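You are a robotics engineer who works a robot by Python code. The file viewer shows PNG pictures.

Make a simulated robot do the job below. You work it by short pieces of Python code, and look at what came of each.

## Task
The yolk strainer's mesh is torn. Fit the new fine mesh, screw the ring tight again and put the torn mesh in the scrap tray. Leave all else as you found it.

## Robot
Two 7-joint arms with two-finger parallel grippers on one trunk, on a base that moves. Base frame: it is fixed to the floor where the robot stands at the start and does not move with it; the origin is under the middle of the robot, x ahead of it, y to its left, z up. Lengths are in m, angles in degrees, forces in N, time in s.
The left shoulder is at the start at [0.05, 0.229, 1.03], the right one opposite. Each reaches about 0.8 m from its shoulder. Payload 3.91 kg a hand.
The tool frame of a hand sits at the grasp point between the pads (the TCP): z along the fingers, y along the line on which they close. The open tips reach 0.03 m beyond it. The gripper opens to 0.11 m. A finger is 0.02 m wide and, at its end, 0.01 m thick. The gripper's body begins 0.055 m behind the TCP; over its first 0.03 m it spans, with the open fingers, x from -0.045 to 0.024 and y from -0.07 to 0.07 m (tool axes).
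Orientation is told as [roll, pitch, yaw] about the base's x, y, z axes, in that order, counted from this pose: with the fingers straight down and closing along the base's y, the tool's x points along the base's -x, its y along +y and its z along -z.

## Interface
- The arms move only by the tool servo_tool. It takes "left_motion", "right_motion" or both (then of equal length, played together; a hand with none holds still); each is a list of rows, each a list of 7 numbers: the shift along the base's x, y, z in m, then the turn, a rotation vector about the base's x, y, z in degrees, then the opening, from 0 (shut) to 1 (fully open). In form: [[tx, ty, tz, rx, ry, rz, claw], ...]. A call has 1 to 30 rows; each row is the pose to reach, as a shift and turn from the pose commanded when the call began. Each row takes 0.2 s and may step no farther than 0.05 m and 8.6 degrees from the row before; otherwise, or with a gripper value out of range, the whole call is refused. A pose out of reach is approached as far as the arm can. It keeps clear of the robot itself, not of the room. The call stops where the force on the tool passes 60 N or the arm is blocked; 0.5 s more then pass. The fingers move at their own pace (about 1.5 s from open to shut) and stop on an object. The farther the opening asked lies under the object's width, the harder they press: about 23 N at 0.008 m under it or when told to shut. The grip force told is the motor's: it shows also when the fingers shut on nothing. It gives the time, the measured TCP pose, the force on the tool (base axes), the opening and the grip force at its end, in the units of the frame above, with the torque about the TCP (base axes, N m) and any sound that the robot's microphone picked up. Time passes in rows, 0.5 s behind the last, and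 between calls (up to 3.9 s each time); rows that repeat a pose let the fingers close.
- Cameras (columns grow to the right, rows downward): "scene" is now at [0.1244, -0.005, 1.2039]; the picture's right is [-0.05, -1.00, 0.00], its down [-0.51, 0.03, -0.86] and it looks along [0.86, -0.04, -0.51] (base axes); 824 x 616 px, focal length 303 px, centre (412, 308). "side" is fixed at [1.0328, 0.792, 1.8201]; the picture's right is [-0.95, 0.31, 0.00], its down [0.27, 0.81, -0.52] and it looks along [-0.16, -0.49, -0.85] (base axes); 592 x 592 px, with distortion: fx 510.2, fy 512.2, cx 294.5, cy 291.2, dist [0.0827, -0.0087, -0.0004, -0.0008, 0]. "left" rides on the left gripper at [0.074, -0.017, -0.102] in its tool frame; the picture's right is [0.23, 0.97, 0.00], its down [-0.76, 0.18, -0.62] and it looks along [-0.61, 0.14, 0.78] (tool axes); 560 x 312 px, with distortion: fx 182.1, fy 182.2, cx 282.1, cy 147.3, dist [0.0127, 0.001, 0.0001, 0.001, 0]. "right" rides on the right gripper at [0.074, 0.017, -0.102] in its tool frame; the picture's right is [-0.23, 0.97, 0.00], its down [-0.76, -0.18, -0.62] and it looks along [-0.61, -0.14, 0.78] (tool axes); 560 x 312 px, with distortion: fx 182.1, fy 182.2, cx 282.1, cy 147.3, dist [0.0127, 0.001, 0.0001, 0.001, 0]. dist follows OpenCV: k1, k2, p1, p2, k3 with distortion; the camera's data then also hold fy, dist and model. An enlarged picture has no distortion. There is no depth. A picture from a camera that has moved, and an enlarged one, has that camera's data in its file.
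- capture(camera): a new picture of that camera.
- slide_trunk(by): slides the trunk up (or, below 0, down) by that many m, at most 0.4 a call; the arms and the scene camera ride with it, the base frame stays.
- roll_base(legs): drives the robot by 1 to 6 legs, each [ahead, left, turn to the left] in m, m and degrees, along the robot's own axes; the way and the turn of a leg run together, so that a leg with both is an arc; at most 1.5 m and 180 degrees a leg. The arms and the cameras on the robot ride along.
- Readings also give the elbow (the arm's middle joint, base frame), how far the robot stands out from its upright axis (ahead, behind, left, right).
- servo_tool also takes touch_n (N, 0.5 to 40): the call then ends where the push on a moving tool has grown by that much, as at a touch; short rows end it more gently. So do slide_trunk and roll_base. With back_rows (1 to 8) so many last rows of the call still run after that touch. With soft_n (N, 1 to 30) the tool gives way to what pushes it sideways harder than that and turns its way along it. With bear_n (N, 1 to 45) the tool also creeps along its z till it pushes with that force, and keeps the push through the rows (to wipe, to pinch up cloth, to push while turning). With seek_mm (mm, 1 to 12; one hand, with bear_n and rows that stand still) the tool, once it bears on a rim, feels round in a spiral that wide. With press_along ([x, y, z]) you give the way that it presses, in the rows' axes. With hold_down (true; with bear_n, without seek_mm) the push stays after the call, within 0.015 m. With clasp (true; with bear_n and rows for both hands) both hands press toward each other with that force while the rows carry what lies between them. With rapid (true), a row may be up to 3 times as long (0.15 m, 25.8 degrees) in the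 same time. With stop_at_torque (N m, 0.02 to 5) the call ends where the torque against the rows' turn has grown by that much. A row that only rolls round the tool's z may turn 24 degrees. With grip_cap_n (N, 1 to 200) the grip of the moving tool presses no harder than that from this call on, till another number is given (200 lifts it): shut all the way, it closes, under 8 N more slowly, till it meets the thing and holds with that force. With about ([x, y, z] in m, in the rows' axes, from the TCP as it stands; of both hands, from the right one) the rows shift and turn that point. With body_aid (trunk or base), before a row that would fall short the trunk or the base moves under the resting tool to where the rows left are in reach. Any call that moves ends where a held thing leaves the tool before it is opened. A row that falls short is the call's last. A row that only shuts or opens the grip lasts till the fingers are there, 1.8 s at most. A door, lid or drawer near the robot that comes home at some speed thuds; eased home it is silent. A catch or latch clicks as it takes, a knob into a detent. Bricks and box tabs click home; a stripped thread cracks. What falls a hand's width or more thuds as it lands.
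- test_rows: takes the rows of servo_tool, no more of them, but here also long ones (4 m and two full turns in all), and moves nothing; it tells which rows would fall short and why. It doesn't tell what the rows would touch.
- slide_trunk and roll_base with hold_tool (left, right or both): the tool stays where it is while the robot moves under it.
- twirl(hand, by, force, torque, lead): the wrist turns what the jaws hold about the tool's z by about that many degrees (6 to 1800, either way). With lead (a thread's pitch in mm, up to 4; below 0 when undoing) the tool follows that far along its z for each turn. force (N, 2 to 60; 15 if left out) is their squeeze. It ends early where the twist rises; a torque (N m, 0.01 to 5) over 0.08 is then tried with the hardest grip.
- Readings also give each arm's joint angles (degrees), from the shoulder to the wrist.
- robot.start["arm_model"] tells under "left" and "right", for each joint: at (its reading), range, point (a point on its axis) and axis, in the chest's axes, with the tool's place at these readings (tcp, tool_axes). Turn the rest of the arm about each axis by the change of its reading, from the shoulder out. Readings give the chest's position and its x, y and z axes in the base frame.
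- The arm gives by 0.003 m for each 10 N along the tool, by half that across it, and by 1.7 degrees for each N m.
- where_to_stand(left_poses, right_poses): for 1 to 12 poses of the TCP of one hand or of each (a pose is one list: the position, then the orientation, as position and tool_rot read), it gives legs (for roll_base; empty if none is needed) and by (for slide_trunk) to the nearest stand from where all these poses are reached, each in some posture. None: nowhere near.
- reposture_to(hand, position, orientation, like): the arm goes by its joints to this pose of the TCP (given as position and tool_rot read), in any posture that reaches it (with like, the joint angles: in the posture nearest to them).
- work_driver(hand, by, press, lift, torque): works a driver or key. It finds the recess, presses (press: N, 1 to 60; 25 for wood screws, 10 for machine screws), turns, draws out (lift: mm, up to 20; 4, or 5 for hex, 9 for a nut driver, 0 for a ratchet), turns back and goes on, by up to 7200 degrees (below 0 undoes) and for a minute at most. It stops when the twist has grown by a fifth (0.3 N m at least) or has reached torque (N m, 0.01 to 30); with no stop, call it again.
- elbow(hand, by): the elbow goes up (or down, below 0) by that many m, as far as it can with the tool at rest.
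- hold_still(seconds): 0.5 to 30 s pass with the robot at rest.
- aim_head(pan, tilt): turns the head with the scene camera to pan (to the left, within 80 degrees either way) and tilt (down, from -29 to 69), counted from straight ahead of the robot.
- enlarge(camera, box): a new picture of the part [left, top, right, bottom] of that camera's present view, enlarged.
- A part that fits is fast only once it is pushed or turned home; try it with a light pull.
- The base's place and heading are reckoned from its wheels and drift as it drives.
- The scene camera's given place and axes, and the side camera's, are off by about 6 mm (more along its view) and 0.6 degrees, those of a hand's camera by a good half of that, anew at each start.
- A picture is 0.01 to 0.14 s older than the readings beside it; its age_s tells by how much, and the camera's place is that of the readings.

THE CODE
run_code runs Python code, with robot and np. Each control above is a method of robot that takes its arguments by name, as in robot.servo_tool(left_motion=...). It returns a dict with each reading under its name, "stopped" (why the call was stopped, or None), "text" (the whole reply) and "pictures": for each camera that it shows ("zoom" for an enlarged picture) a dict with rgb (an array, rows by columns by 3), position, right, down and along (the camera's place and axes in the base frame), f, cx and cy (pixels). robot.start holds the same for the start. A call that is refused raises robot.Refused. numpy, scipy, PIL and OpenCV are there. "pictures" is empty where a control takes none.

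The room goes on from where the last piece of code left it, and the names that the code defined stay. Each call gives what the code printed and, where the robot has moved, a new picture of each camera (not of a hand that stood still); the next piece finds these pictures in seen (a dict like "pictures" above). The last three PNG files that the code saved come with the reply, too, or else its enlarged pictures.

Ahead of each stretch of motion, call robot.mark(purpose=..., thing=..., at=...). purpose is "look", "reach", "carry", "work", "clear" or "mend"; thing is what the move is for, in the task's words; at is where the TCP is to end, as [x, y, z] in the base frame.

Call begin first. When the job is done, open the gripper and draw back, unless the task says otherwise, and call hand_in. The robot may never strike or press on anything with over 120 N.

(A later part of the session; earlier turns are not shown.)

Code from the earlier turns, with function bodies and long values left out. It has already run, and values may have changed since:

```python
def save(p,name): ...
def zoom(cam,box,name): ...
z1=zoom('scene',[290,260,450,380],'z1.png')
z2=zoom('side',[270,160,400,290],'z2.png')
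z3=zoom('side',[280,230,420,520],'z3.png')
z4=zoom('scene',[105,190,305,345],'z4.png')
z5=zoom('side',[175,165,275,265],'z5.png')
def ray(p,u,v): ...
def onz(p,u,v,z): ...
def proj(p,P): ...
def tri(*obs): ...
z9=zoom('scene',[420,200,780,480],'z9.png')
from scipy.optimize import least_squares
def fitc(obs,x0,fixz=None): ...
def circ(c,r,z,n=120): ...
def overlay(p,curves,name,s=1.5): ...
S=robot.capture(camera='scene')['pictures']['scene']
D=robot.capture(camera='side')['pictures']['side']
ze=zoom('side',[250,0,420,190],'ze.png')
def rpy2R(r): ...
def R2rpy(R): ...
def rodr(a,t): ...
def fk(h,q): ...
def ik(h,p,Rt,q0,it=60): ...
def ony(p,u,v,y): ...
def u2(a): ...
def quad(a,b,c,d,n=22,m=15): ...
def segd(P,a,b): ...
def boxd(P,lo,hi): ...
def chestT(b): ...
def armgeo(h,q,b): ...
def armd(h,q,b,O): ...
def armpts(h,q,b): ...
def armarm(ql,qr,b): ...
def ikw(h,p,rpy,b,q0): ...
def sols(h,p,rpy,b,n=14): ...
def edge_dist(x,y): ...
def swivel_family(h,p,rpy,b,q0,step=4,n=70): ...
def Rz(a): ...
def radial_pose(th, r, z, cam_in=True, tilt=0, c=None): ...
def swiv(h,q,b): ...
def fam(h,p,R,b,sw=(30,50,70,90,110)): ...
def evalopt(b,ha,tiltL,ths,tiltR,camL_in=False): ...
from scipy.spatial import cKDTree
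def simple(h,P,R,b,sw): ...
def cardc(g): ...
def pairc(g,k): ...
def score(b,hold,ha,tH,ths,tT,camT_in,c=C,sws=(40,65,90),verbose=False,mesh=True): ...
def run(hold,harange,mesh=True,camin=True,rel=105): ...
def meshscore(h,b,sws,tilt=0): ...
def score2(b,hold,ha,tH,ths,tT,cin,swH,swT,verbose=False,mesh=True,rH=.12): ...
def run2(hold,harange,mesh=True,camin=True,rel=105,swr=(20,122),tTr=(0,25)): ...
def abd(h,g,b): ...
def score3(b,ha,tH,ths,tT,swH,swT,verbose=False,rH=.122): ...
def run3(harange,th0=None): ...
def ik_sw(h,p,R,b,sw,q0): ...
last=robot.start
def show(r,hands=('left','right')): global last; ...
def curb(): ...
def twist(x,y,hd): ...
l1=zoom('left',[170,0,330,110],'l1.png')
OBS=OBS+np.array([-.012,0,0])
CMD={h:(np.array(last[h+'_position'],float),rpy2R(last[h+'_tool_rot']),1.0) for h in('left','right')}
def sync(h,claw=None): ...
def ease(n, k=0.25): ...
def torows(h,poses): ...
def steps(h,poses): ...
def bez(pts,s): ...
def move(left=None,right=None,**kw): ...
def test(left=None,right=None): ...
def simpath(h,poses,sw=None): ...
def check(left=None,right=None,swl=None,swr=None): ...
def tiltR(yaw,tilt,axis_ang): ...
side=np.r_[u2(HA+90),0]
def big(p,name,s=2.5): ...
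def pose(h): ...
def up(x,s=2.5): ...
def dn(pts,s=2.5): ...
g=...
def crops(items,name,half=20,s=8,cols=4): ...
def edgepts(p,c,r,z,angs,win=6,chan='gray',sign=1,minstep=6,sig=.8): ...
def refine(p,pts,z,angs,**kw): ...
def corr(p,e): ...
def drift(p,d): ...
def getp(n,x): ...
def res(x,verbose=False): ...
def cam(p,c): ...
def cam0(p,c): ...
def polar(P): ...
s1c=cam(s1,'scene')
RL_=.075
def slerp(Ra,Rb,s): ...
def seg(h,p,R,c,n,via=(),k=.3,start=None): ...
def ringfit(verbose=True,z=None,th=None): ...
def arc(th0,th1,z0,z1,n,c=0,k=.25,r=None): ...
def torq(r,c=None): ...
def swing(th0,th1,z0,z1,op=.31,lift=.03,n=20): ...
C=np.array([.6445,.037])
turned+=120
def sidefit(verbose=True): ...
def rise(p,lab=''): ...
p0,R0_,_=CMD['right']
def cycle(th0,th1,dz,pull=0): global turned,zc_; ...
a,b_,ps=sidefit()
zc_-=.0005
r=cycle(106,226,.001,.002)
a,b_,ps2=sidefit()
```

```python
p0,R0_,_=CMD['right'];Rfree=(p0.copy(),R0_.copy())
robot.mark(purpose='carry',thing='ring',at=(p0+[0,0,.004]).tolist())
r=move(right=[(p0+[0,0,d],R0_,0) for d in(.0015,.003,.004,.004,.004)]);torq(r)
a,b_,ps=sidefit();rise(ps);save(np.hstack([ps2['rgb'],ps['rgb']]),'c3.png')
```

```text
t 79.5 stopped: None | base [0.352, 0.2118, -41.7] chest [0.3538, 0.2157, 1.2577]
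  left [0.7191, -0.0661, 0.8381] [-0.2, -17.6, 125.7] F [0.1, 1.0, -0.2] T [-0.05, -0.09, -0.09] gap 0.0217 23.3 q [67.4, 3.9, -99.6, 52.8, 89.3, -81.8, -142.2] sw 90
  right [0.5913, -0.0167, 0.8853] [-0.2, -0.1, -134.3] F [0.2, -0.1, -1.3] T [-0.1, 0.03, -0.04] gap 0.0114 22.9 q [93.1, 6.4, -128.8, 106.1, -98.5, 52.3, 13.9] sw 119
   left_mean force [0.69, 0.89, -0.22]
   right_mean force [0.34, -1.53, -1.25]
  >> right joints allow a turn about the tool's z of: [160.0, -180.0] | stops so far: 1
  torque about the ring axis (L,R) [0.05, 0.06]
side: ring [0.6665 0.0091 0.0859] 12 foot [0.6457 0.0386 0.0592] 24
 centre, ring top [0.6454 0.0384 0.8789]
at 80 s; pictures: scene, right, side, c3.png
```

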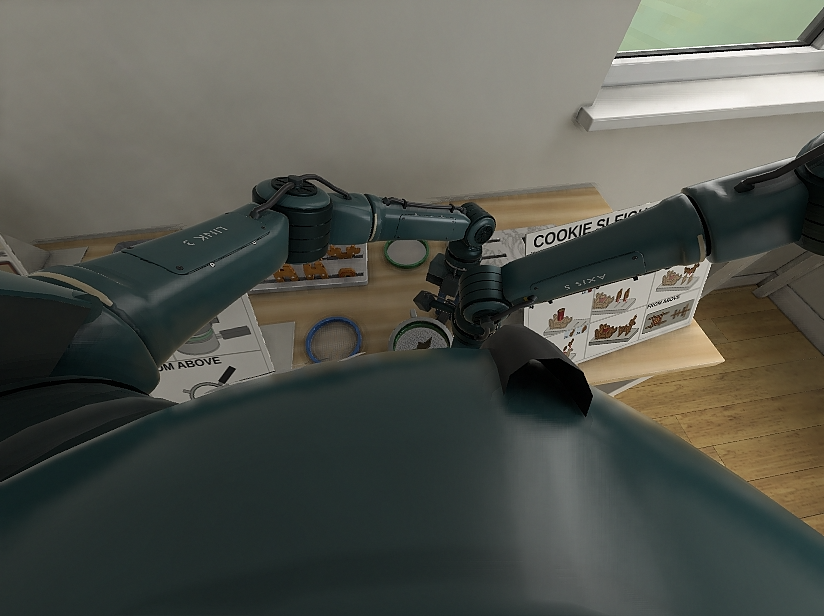

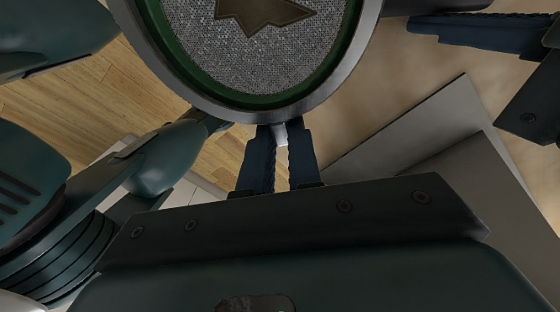

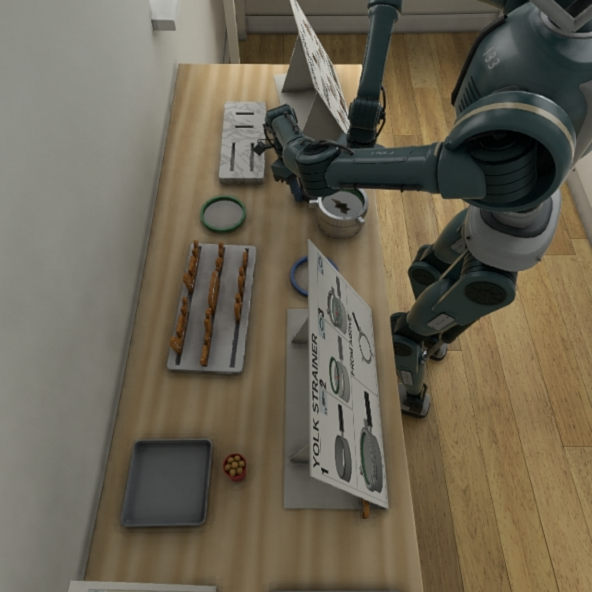

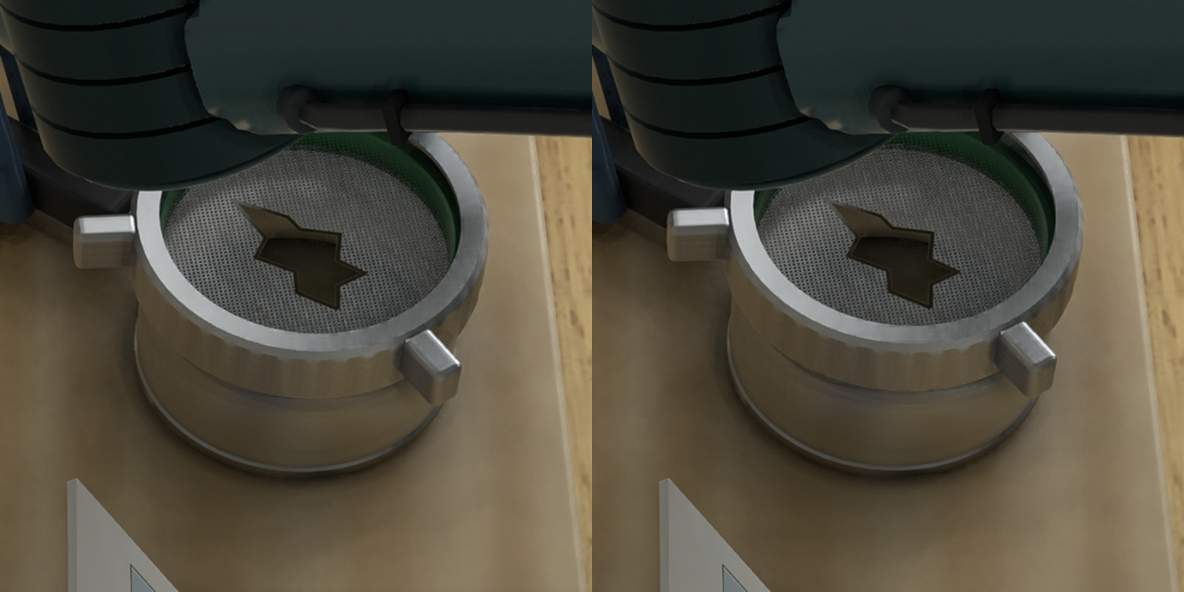

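```python
ringp_free=ringfit(z=.879)
s2=cam(robot.enlarge(camera='scene',box=[220,200,440,365])['pictures']['zoom'],'scene');save(s2,'c1.png')
Dc=cam(D,'side');z1c=cam0(z1,'scene');l1c=cam(l1,'left');z5c=cam(z5,'side');z3c=cam(z3,'side');Sc=cam0(S,'scene')
print('blue',fitc([(z1c,[(44,283),(180,208),(293,255),(150,337),(90,228),(260,222)])],[.7,.17,.05,.81],fixz=.814))
print('green',fitc([(s1c,[(232,146),(331,68),(431,140),(331,215),(260,92),(402,91),(260,194),(402,192)]),(l1c,[(246,218),(300,163),(357,220),(302,276)]),(z5c,g[1][1] if isinstance(g,list) else [(150,285),(288,179),(418,275),(280,382)])],[.93,-.07,.05,.814]))
print('rack',[onz(l1c,u,v,.815) for u,v in((390,101),(405,270))],'marble',[onz(l1c,u,v,.82) for u,v in((160,138),(205,262))])
print('antler top',tri((s1c,92,116),(z5c,270,458)),'sleigh top',tri((s1c,92,36),(z5c,121,446)),'collar',tri((s1c,66,223),(z5c,413,530)))
print('yolk top right',tri((cam0(z4,'scene'),692,46),(cam(z2,'side'),178,359)),'cookie top left',tri((cam0(z9,'scene'),135,41),(cam(ze,'side'),233,272)))
```

```text
ring [0.6458 0.0389 0.8795] 40 rms 0.00041
blue (array([0.7628, 0.184 , 0.0586, 0.81  ]), 0.0016758081187857403)
green (array([ 0.9255, -0.0679,  0.0569,  0.8153]), 0.0005326643769419524)
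rack [array([0.8738, 0.0626, 0.815 ]), array([1.0222, 0.0033, 0.815 ])] marble [array([ 0.7963, -0.1381,  0.82  ]), array([ 0.9092, -0.1796,  0.82  ])]
antler top (array([0.9572, 0.0582, 0.8609]), [0.0010710128887357648, 0.0010710128887359454]) sleigh top (array([1.0118, 0.0369, 0.8637]), [0.0008259126348750452, 0.000825912634875134]) collar (array([0.9106, 0.0942, 0.8409]), [0.0017183683627596132, 0.0017183683627595675])
yolk top right (array([0.8128, 0.2589, 1.0653]), [0.00016580002101796202, 0.00016580002101780126]) cookie top left (array([ 0.6615, -0.1408,  1.0639]), [0.0016040248905406984, 0.0016040248905407992])
at 80 s; pictures: c1.png
```

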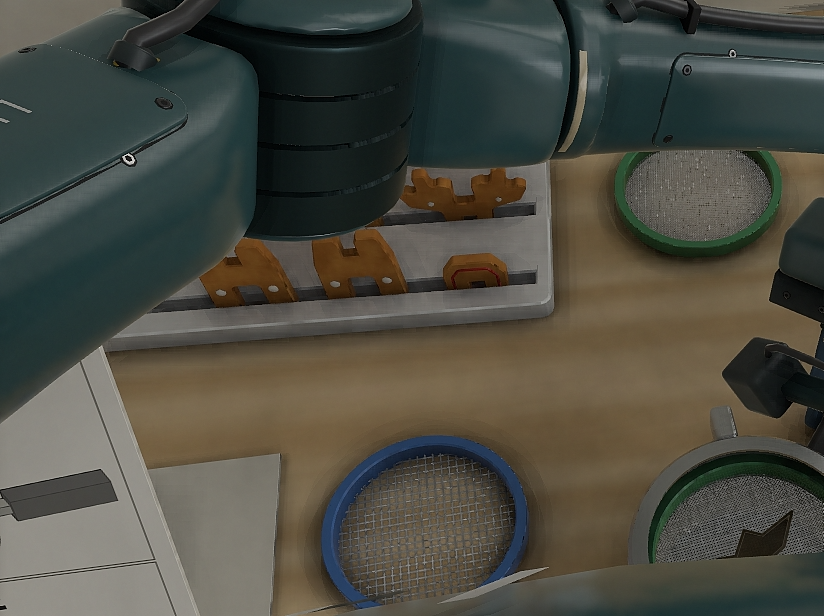

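```python
OBS=OBS+np.array([-.006,0,0]); TREE=cKDTree(OBS)
ZT=.8015;M=np.array([.795,.035]);G=np.array([.9255,-.0679]);RP=.0538
def pinch(c,phi,ztip): return np.r_[np.array(c[:2])+RP*u2(phi),ztip+.03],rpy2R([0,0,phi+90])
b=curb();q0=np.array(last['left_joint angles'])
pW=CMD['right'][0]+[-.15,-.025,.035];qW,eW=ik_sw('right',pW,CMD['right'][1],b,110,last['right_joint angles']);print('R wait',pW,qW.round(),eW,armd('right',qW,b,OBS))
for nm,c,z,phis in(('strainer',C,.858,(20,35,60,90)),('aside',M,.807,(90,120,150)),('green',G,.807,(120,150))):
    for phi in phis:
        row=[]
        for sw in(75,90,110):
            p,R=pinch(c,phi,z);q,e=ik_sw('left',p,R,b,sw,q0+[0,0,0,20,0,0,phi-35]);row.append((sw,round(e,2),round(min(armd('left',q,b,OBS).values()),3),round(armarm(q,qW,b),3)))
        print(nm,phi,row,q.round())
```

```text
R wait [ 0.4424 -0.042   0.9218] [  92.   33. -131.  138. -120.   63.   24.] 8.781158085659158e-15 {'upper': 0.2962879203679038, 'fore': 0.18255300502040026, 'wrist': 0.14505791962912074, 'body': 0.10471415418527413, 'cam': 0.14792624965545162}
strainer 20 [(75, 0.0, -0.017, 0.084), (90, 0.0, 0.024, 0.084), (110, 0.0, 0.08, 0.084)] [  88.   29. -123.  111.   74.  -59. -121.]
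strainer 35 [(75, 0.0, -0.017, 0.075), (90, 0.0, 0.022, 0.075), (110, 0.0, 0.076, 0.075)] [  88.   30. -124.  114.   72.  -59. -104.]
strainer 60 [(75, 0.0, -0.017, 0.06), (90, 0.0, 0.021, 0.06), (110, 0.0, 0.075, 0.06)] [  88.   30. -125.  118.   69.  -59.  -73.]
strainer 90 [(75, 0.0, -0.018, 0.058), (90, 0.0, 0.025, 0.058), (110, 0.0, 0.081, 0.058)] [  88.   27. -127.  121.   67.  -60.  -36.]
aside 90 [(75, 0.0, -0.043, 0.207), (90, 0.0, -0.027, 0.207), (110, 0.0, 0.014, 0.207)] [  79.   40. -120.   98.   74.  -56.  -73.]
aside 120 [(75, 0.0, -0.033, 0.179), (90, 0.0, -0.023, 0.179), (110, 0.0, 0.021, 0.179)] [  80.   37. -121.  101.   72.  -56.  -37.]
aside 150 [(75, 0.0, -0.03, 0.142), (90, 0.0, -0.014, 0.142), (110, 0.0, 0.035, 0.142)] [  80.   32. -122.  100.   73.  -56.   -3.]
green 120 [(75, 0.0, -0.015, 0.268), (90, 0.0, 0.011, 0.274), (110, 0.0, 0.05, 0.277)] [  76.   20. -113.   53.   96.  -60.  -74.]
green 150 [(75, 0.0, -0.008, 0.251), (90, 0.0, 0.016, 0.256), (110, 0.0, 0.056, 0.259)] [  76.   16. -114.   52.   97.  -60.  -41.]
at 80 s; pictures: none, as the robot has not moved
```

```python
for nm,c,z,phis in(('strainer',C,.858,(35,60)),('aside',M,.807,(120,150,180)),('green',G,.807,(150,180))):
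    for phi in phis:
        row=[]
        for sw in(110,120,130,140):
            p,R=pinch(c,phi,z);q,e=ik_sw('left',p,R,b,sw,q0+[10,0,-30,20,0,20,phi-35]);row.append((sw,round(e,2),round(min(armd('left',q,b,OBS).values()),3),round(armgeo('left',q,b)[2][3][2],2),int(q[2])))
        print(nm,phi,row,q.round())
for sw in(90,110,120,130,140):
    q,e=ik_sw('left',CMD['left'][0],CMD['left'][1],b,sw,q0);print('handle',sw,round(e,2),q.round(),armgeo('left',q,b)[2][3].round(3))
print(last['left_elbow'])
```

```text
strainer 35 [(110, 0.0, 0.076, 1.24, -123), (120, 0.0, 0.101, 1.27, -132), (130, 0.0, 0.123, 1.3, -140), (140, 0.01, 0.133, 1.32, -146)] [ 106.   13. -147.  114.   83.  -35.  -97.]
strainer 60 [(110, 0.0, 0.075, 1.24, -125), (120, 0.0, 0.1, 1.27, -134), (130, 0.0, 0.122, 1.3, -141), (140, 0.01, 0.132, 1.32, -146)] [ 106.   13. -147.  118.   77.  -36.  -64.]
aside 120 [(110, 0.0, 0.021, 1.2, -121), (120, 0.0, 0.042, 1.23, -132), (130, 0.0, 0.061, 1.26, -141), (140, 0.02, 0.073, 1.27, -146)] [  96.   23. -147.  100.   85.  -35.  -31.]
aside 150 [(110, 0.0, 0.035, 1.2, -122), (120, 0.0, 0.058, 1.23, -132), (130, 0.0, 0.08, 1.26, -141), (140, 0.01, 0.094, 1.27, -146)] [  96.   18. -147.  100.   87.  -35.    2.]
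aside 180 [(110, 0.0, 0.05, 1.2, -121), (120, 0.0, 0.076, 1.23, -131), (130, 0.0, 0.099, 1.25, -140), (140, 0.01, 0.117, 1.27, -146)] [  96.   13. -147.   96.   93.  -34.   30.]
green 150 [(110, 0.0, 0.056, 1.18, -114), (120, 0.0, 0.075, 1.19, -124), (130, 0.0, 0.094, 1.21, -133), (140, 0.0, 0.112, 1.22, -143)] [  86.    8. -143.   52.  127.  -47.  -48.]
green 180 [(110, 0.0, 0.066, 1.17, -114), (120, 0.0, 0.082, 1.18, -124), (130, 0.0, 0.098, 1.2, -133), (140, 0.0, 0.114, 1.21, -143)] [  84.    3. -143.   44.  130.  -51.  -20.]
handle 90 0.0 [  67.    3. -100.   52.   90.  -82. -143.] [0.756 0.161 1.135]
handle 110 0.0 [  76.    1. -118.   52.  108.  -73. -144.] [0.756 0.143 1.171]
handle 120 0.0 [  79.   -2. -127.   52.  118.  -69. -146.] [0.752 0.133 1.187]
handle 130 0.0 [  82.   -5. -136.   52.  128.  -65. -149.] [0.744 0.122 1.202]
handle 140 0.0 [  85.   -8. -145.   52.  138.  -62. -152.] [0.733 0.11  1.215]
[0.7593, 0.1623, 1.1355]
at 80 s; pictures: none, as the robot has not moved
```

```python
p0,Rring,_=CMD['right'];pseat=p0+[0.0002,-.001,0]
pW=np.array([.455,-.045,.922])
up1=[(pseat+[0,0,d],Rring,0) for d in(.002,.006,.012,.019)]
rest=[(bez([up1[-1][0],pseat+[0,0,.04],pseat+[-.04,-.005,.037],pW],s),Rring,0) for s in np.sin(np.linspace(0,np.pi/2,11)[1:])]
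P_=up1+rest;check(None,P_);print([ (p-pseat).round(3) for p,_,_ in P_])
robot.mark(purpose='carry',thing='ring',at=pW.tolist())
r=move(right=P_)
robot.mark(purpose='reach',thing='torn mesh',at=list(last['left_position']))
r=robot.elbow(hand='left',by=.055);show(r);print(r['left_elbow'])
```

```text
R steps [0.022 0.   ] card [0.04 0.04 0.03 0.04 0.06 0.08 0.09] err 0.0 [  99.   27. -136.  136. -117.   56.   26.]
arms [0.022 0.025 0.02  0.038 0.071 0.102 0.124]
[array([0.   , 0.   , 0.002]), array([0.   , 0.   , 0.006]), array([0.   , 0.   , 0.012]), array([0.   , 0.   , 0.019]), array([-0.003, -0.   ,  0.027]), array([-0.012, -0.002,  0.032]), array([-0.026, -0.004,  0.035]), array([-0.045, -0.008,  0.036]), array([-0.066, -0.012,  0.036]), array([-0.088, -0.016,  0.036]), array([-0.108, -0.02 ,  0.036]), array([-0.124, -0.024,  0.035]), array([-0.134, -0.026,  0.035]), array([-0.138, -0.027,  0.035])]
t 82.8 stopped: None | base [0.352, 0.2118, -41.7] chest [0.3538, 0.2152, 1.2615]
  left [0.7203, -0.0688, 0.8388] [0.0, -17.5, 125.9] F [0.2, -0.9, -0.6] T [-0.11, -0.1, 0.01] gap 0.0217 22.7 q [66.9, 3.6, -99.5, 51.9, 88.9, -81.5, -142.6] sw 89
  right [0.453, -0.0453, 0.9225] [-0.2, -0.1, -134.3] F [-0.5, 0.1, -0.6] T [-0.06, 0.06, -0.01] gap 0.0114 23.2 q [90.4, 32.7, -128.0, 135.3, -118.4, 64.2, 21.5] sw 108
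  >> right joints allow a turn about the tool's z of: [190.0, -210.0] | stops so far: 1
t 83.8 stopped: None | base [0.352, 0.2118, -41.7] chest [0.3546, 0.2142, 1.2582]
  left [0.7198, -0.0686, 0.8385] [-0.1, -17.8, 126.0] F [1.7, 0.2, 0.6] T [-0.06, -0.06, -0.02] gap 0.0217 23.1 q [78.2, -0.6, -124.4, 52.4, 114.3, -69.9, -144.8] sw 117
  right [0.4529, -0.0456, 0.9222] [-0.2, -0.1, -134.3] F [-0.2, -1.1, -2.4] T [-0.06, 0.1, 0.03] gap 0.0114 22.8 q [91.0, 32.9, -127.8, 135.8, -117.9, 64.4, 21.4] sw 108
[0.7552, 0.1358, 1.1822]
at 84 s; pictures: scene, right, side
```

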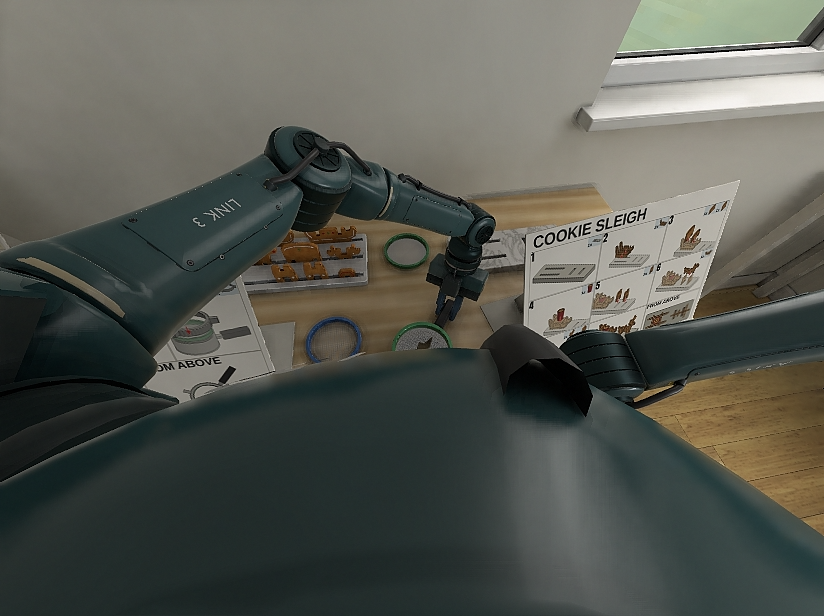

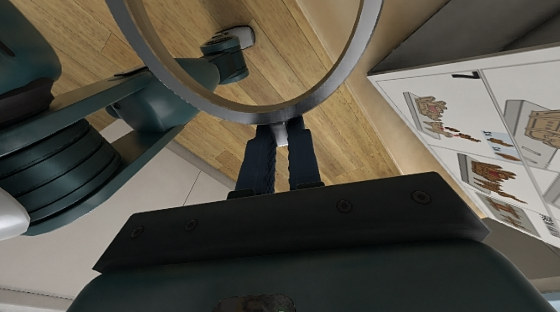

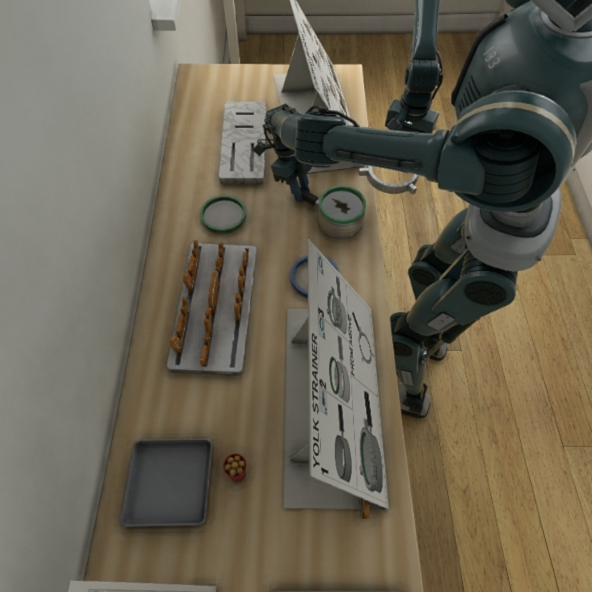

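```python
d5=cam(robot.enlarge(camera='side',box=[298,170,383,255])['pictures']['zoom'],'side');big(d5,'c1.png',1.8)
s3=cam(robot.enlarge(camera='scene',box=[370,285,480,365])['pictures']['zoom'],'scene');save(s3,'c2.png')
ringimg0=robot.enlarge(camera='right',box=[90,0,400,150])['pictures']['zoom']
l4=cam(robot.enlarge(camera='left',box=[190,70,390,200])['pictures']['zoom'],'left');big(l4,'c3.png',2)
```

```text
at 84 s; pictures: c1.png, c2.png, c3.png
```

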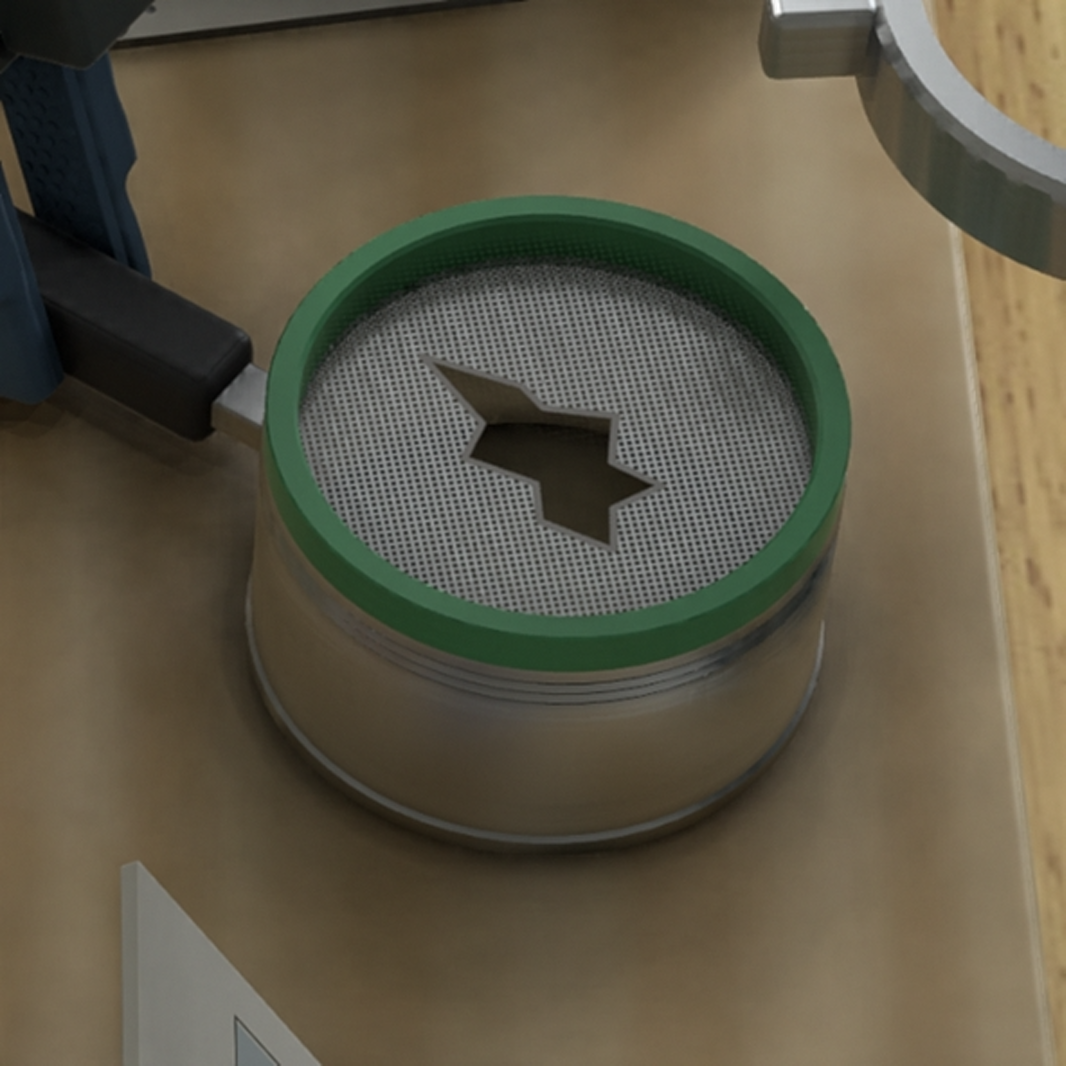

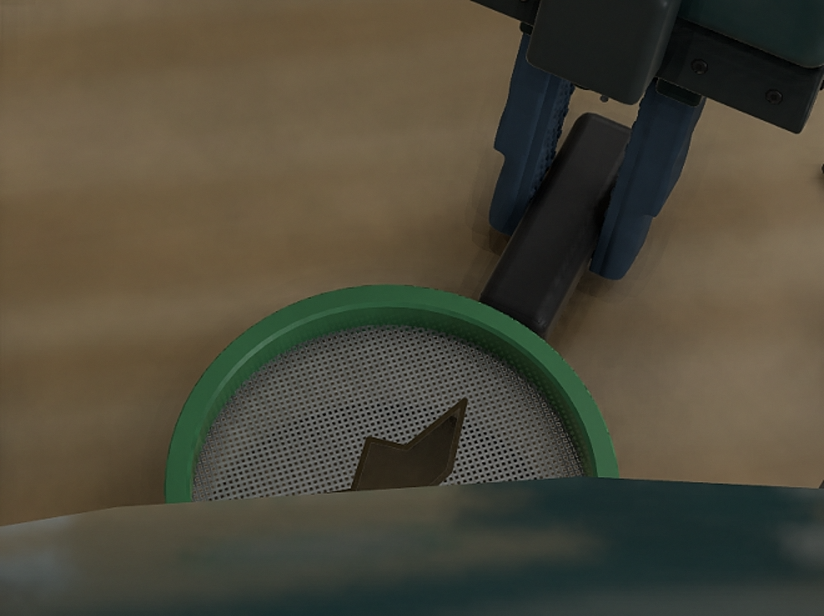

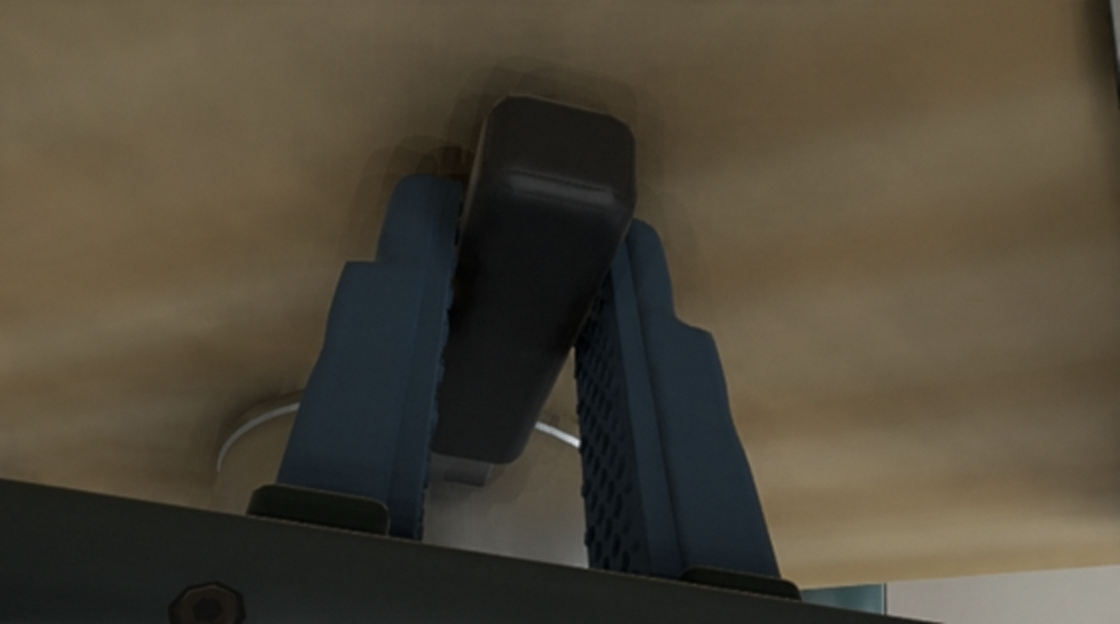

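```python
def rimfit(p,c,z,ao,ai,win=8,fixz=False,verbose=True,ro=.057,ri=.051):
    # ao: angles where the outer top edge is a silhouette; ai: where the inner top edge hides the wall
    for k in range(2):
        Eo=edgepts(p,c,ro,z,ao,win=win,chan='green',sign=-1,minstep=1.5);Ei=edgepts(p,c,ri,z,ai,win=win,chan='green',sign=1,minstep=1.5)
        def f(x):
            zz=z if fixz else x[2]
            return [np.linalg.norm(onz(p,u,v,zz)[:2]-x[:2])-ro for u,v in Eo]+[np.linalg.norm(onz(p,u,v,zz)[:2]-x[:2])-ri for u,v in Ei]
        s=least_squares(f,[*c[:2],z],loss='soft_l1',f_scale=.0002);c=s.x[:2];z=s.x[2];win=4
    if verbose: print('rim',s.x,len(Eo),len(Ei),'res o/i',np.median(s.fun[:len(Eo)]).round(5),np.median(s.fun[len(Eo):]).round(5),'mad',np.median(abs(s.fun)).round(5))
    return s.x
xm=rimfit(d5,C,.865,range(160,330,4),range(-10,140,4),fixz=True)
xs=rimfit(s3,C,.865,range(-110,50,4),[],fixz=True)
Lhandle=(CMD['left'][0].copy(),CMD['left'][1].copy())
PH=50
pM,RM=pinch(C,PH,.858);pMh=pM+[0,0,.028]
p0,R0_,_=CMD['left']
P_=[(p0,R0_,.36)]+seg('left',pMh,RM,.24,14,via=[p0-R0_[:,2]*.09+side*.005,pMh+[.06,-.04,.025]],start=(p0,R0_,.36))
print([(polar(p+R[:,2]*.03)) for p,R,c in P_]);check(P_,None)
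```

```text
rim [0.6437 0.0359 0.865 ] 43 38 res o/i 0.00034 0.00029 mad 0.0003
numpy/_core/fromnumeric.py:3860: RuntimeWarning: Mean of empty slice.
  return _methods._mean(a, axis=axis, dtype=dtype,
numpy/_core/_methods.py:144: RuntimeWarning: invalid value encountered in scalar divide
  ret = ret.dtype.type(ret / rcount)
rim [0.6447 0.0362 0.865 ] 40 0 res o/i 6e-05 nan mad 0.00012
[(0.1194, -54.5, 0.8084), (0.1205, -54.4, 0.8114), (0.123, -54.0, 0.8203), (0.1251, -52.8, 0.8338), (0.1242, -50.3, 0.8504), (0.1182, -45.9, 0.8666), (0.1083, -39.8, 0.8793), (0.0961, -31.7, 0.8883), (0.0835, -20.9, 0.8939), (0.0719, -7.0, 0.8963), (0.0629, 10.3, 0.8955), (0.0577, 26.9, 0.8926), (0.0552, 39.5, 0.8893), (0.0541, 47.3, 0.8869), (0.0538, 50.0, 0.886)]
L steps [0.023 2.336] card [0.05 0.05 0.05 0.06 0.08 0.11 0.11 0.11] err 0.0 [  97.   28. -130.  120.   76.  -55.  -84.]
arms [0.129 0.128 0.127 0.116 0.092 0.072 0.059 0.054]
at 84 s; pictures: none, as the robot has not moved
```

```python
robot.mark(purpose='reach',thing='torn mesh',at=pMh.tolist())
r=move(P_)
def lzoom(box=(90,0,330,190)): return cam(robot.enlarge(camera='left',box=list(box))['pictures']['zoom'],'left')
print(proj(r['pictures']['left'],circ(C,.057,.865,9)).round())
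```

```text
t 87.9 stopped: None | base [0.352, 0.2118, -41.7] chest [0.3538, 0.2154, 1.2541]
  left [0.6796, 0.0786, 0.9178] [-0.1, -0.1, 139.8] F [0.5, -0.2, 0.0] T [0.0, 0.0, 0.0] gap 0.0272 0.1 q [96.3, 29.2, -127.8, 120.2, 76.3, -57.6, -85.2] sw 115
  right [0.453, -0.0456, 0.9222] [-0.2, -0.1, -134.3] F [0.4, 1.0, -0.8] T [-0.05, 0.06, -0.02] gap 0.0114 23.1 q [91.7, 33.1, -127.4, 136.4, -117.0, 64.7, 21.3] sw 108
  >> left joints allow a turn about the tool's z of: [90.0, -270.0] | stops so far: 1
Traceback (most recent call last):
  File "code47", line 5, in <module>
    print(proj(r['pictures']['left'],circ(C,.057,.865,9)).round())
               ~~~~~~~~~~~~~^^^^^^^^
KeyError: 'left'
at 88 s; pictures: scene, left, side
```

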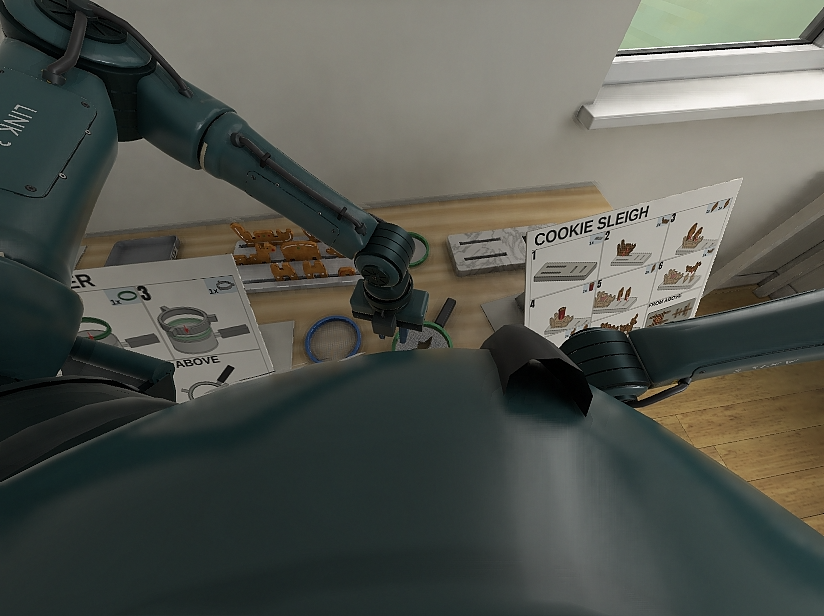

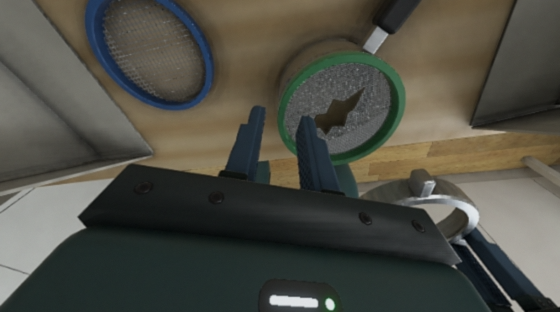

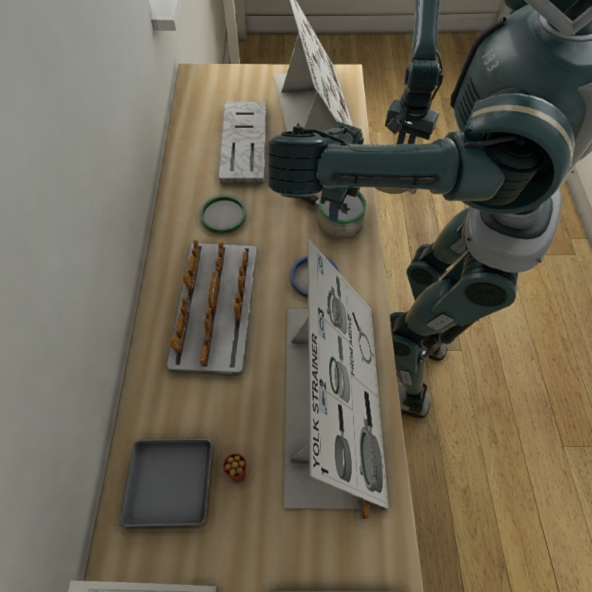

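```python
LB=(240,20,420,180)
def lrim(c,z,win=10,name='o1.png',fixz=False):
    p=lzoom(LB);P,R=pose('left');ph=np.degrees(np.arctan2(*(P[:2]-np.array(c[:2]))[::-1]))
    v=np.degrees(np.arctan2(*(p['position'][:2]-np.array(c[:2]))[::-1]))   # direction to the camera
    x=rimfit(p,np.array(c[:2]),z,np.r_[np.arange(v+75,v+95,3),np.arange(v+150,v+290,3)],np.arange(v-55,v+55,3),win=win,fixz=fixz)
    overlay(p,[circ(x,.057,x[2]),circ(x,.051,x[2])],name,2.5)
    print('in tool',(R.T@(x-P)).round(4));return x,p
x1,pl1=lrim(C,.865)
```

```text
rim [0.6435 0.0363 0.867 ] 52 37 res o/i 0.0001 -2e-05 mad 0.00012
in tool [-0.0002  0.0558  0.0507]
at 88 s; pictures: o1.png
```

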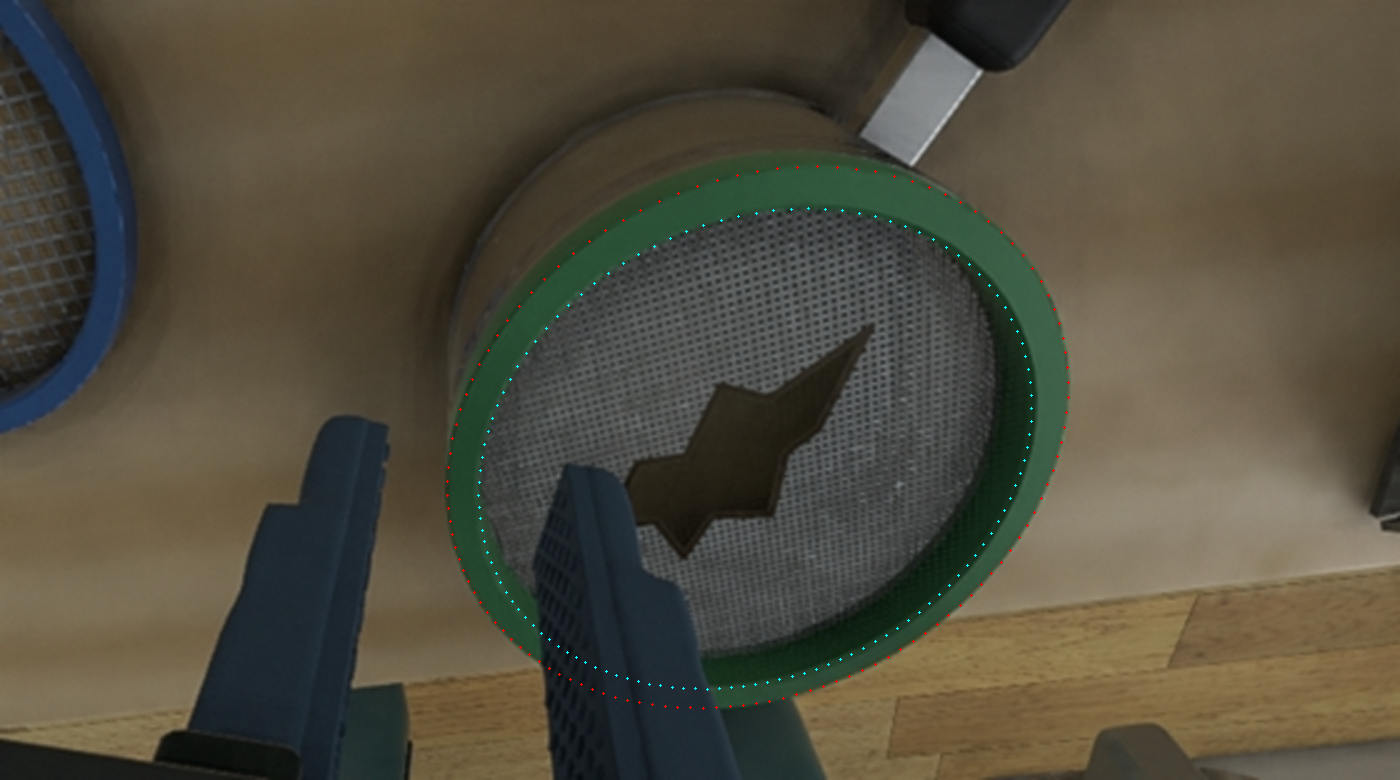

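```python
pM=CMD['left'][0]+np.r_[-.0018*u2(PH),-.028]
P_=seg('left',pM,RM,.2,6)+[(pM,RM,0)]
robot.mark(purpose='reach',thing='torn mesh',at=pM.tolist())
r=move(P_)
x2,pl2=lrim(x1,x1[2]);seatL=pose('left');print(pM)
```

```text
t 90.1 stopped: None | base [0.352, 0.2118, -41.7] chest [0.3546, 0.2147, 1.2509]
  left [0.6775, 0.0776, 0.8905] [-0.2, -0.1, 139.9] F [0.1, 0.8, -0.5] T [0.03, -0.01, 0.05] gap 0.0067 23.0 q [91.5, 28.3, -127.6, 117.2, 72.5, -57.2, -84.4] sw 113
  right [0.453, -0.0455, 0.9222] [-0.2, -0.1, -134.3] F [-0.9, 0.7, -2.1] T [-0.07, 0.06, 0.01] gap 0.0114 23.1 q [91.9, 33.1, -127.3, 136.5, -116.8, 64.7, 21.3] sw 108
  >> left joints allow a turn about the tool's z of: [90.0, -270.0] | stops so far: 1
rim [0.6428 0.0341 0.8662] 39 35 res o/i -0.0 -2e-05 mad 0.0001
in tool [0.0015 0.0557 0.0241]
[0.6779 0.0768 0.888 ]
at 90 s; pictures: scene, left, side, o1.png
```

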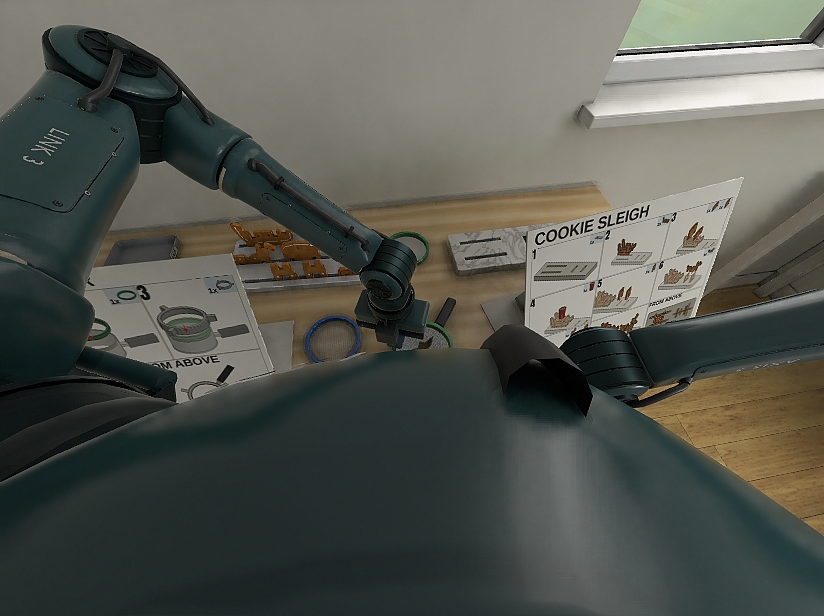

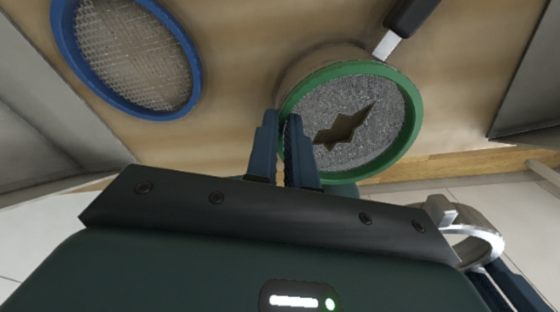

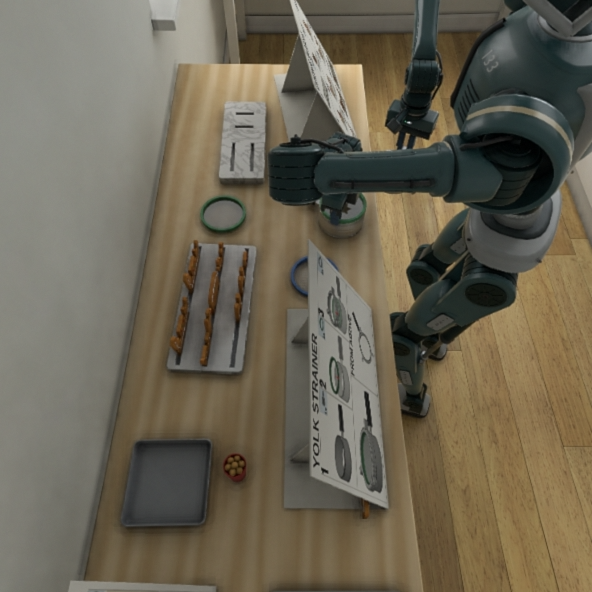

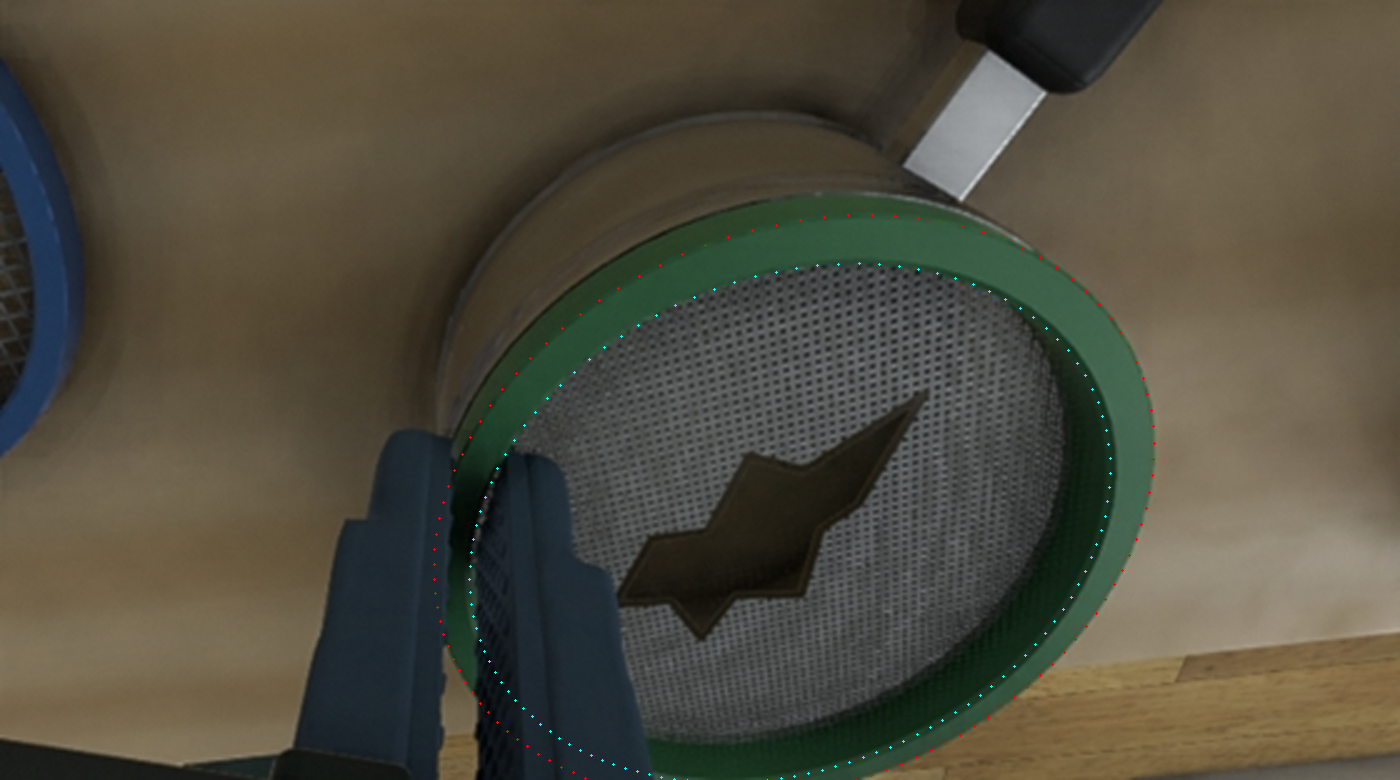

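```python
M=np.array([.803,.022]);PM=150
cm0=pM[:2]-RP*u2(PH)
def carry(c0,ph0,z0,c1,ph1,z1,viaz,n,claw=0,viaxy=None,k=.25):
    out=[]
    pts=[np.r_[c0,z0],np.r_[c0,viaz[0]],np.r_[c0 if viaxy is None else viaxy[0],viaz[0]],np.r_[c1 if viaxy is None else viaxy[1],viaz[1]],np.r_[c1,viaz[1]],np.r_[c1,z1]]
    for s in ease(n,k):
        q=bez(pts,s);w=np.clip((s-.08)/.84,0,1);w=.5*w+.5*w*w*(3-2*w);ph=ph0+(ph1-ph0)*w
        out.append((np.r_[q[:2]+RP*u2(ph),q[2]],rpy2R([0,0,ph+90]),claw))
    return out
zA=pM[2]-.0515
P_=carry(cm0,PH,pM[2],M,PM,zA+.006,(pM[2]+.045,pM[2]+.012),22)
for p,R,c in P_:
    cc=p[:2]+RP*R[:2,1];print(round(np.linalg.norm(cc-C),3),round(p[2]-pM[2],4),end=' | ')
print();check(P_,None);check(P_,None,105)
```

```text
0.002 0.0012 | 0.002 0.0047 | 0.002 0.0101 | 0.001 0.0164 | 0.003 0.0229 | 0.008 0.0281 | 0.017 0.0311 | 0.029 0.032 | 0.044 0.0311 | 0.061 0.0288 | 0.079 0.0253 | 0.097 0.0209 | 0.114 0.0156 | 0.129 0.0096 | 0.141 0.0027 | 0.15 -0.0054 | 0.156 -0.0147 | 0.158 -0.0241 | 0.159 -0.0326 | 0.159 -0.0394 | 0.159 -0.0439 | 0.159 -0.0455 | 
L steps [0.012 8.981] card [0.08 0.09 0.1  0.1  0.09 0.08 0.08 0.07 0.07 0.06 0.05] err 0.0 [  84.   30. -125.   98.   78.  -54.   -4.]
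arms [0.054 0.053 0.052 0.06  0.084 0.122 0.137 0.131 0.125 0.127 0.132]
L steps [0.012 8.981] card [0.08 0.09 0.09 0.09 0.08 0.08 0.07 0.06 0.05 0.04 0.03] err 0.0 [  78.   33. -116.   98.   73.  -60.   -6.]
arms [0.054 0.053 0.052 0.06  0.084 0.122 0.137 0.131 0.125 0.127 0.132]
at 90 s; pictures: none, as the robot has not moved
```

```python
P_=carry(cm0,PH,pM[2],M,PM,zA+.005,(pM[2]+.045,pM[2]+.016),24);print(steps('left',P_))
robot.mark(purpose='carry',thing='torn mesh',at=(P_[-1][0]-[0,0,.005]).tolist())
r=move(P_)
x3,pl3=lrim(M,.82)
d6=cam(robot.enlarge(camera='side',box=[298,170,383,255])['pictures']['zoom'],'side');big(d6,'c1.png',1.6)
```

```text
(0.010644063697228558, 8.238266020802925)
t 95.2 stopped: None | base [0.352, 0.2118, -41.7] chest [0.3545, 0.2147, 1.2507]
  left [0.7556, 0.0489, 0.842] [-0.2, 0.1, -119.9] F [-0.5, 0.6, -0.2] T [-0.02, 0.02, 0.03] gap 0.0067 23.0 q [80.7, 31.8, -119.6, 98.0, 75.3, -57.6, -5.3] sw 109
  right [0.453, -0.0455, 0.9222] [-0.2, -0.1, -134.1] F [-0.3, -0.3, -0.9] T [-0.03, 0.1, 0.03] gap 0.0113 22.8 q [91.9, 33.1, -127.3, 136.5, -116.8, 64.7, 21.3] sw 108
  >> left joints allow a turn about the tool's z of: [170.0, -180.0] | stops so far: 1
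rim [0.8028 0.0223 0.8198] 39 36 res o/i 1e-05 -3e-05 mad 8e-05
in tool [0.0004 0.0543 0.0221]
at 95 s; pictures: scene, left, side, o1.png, c1.png
```

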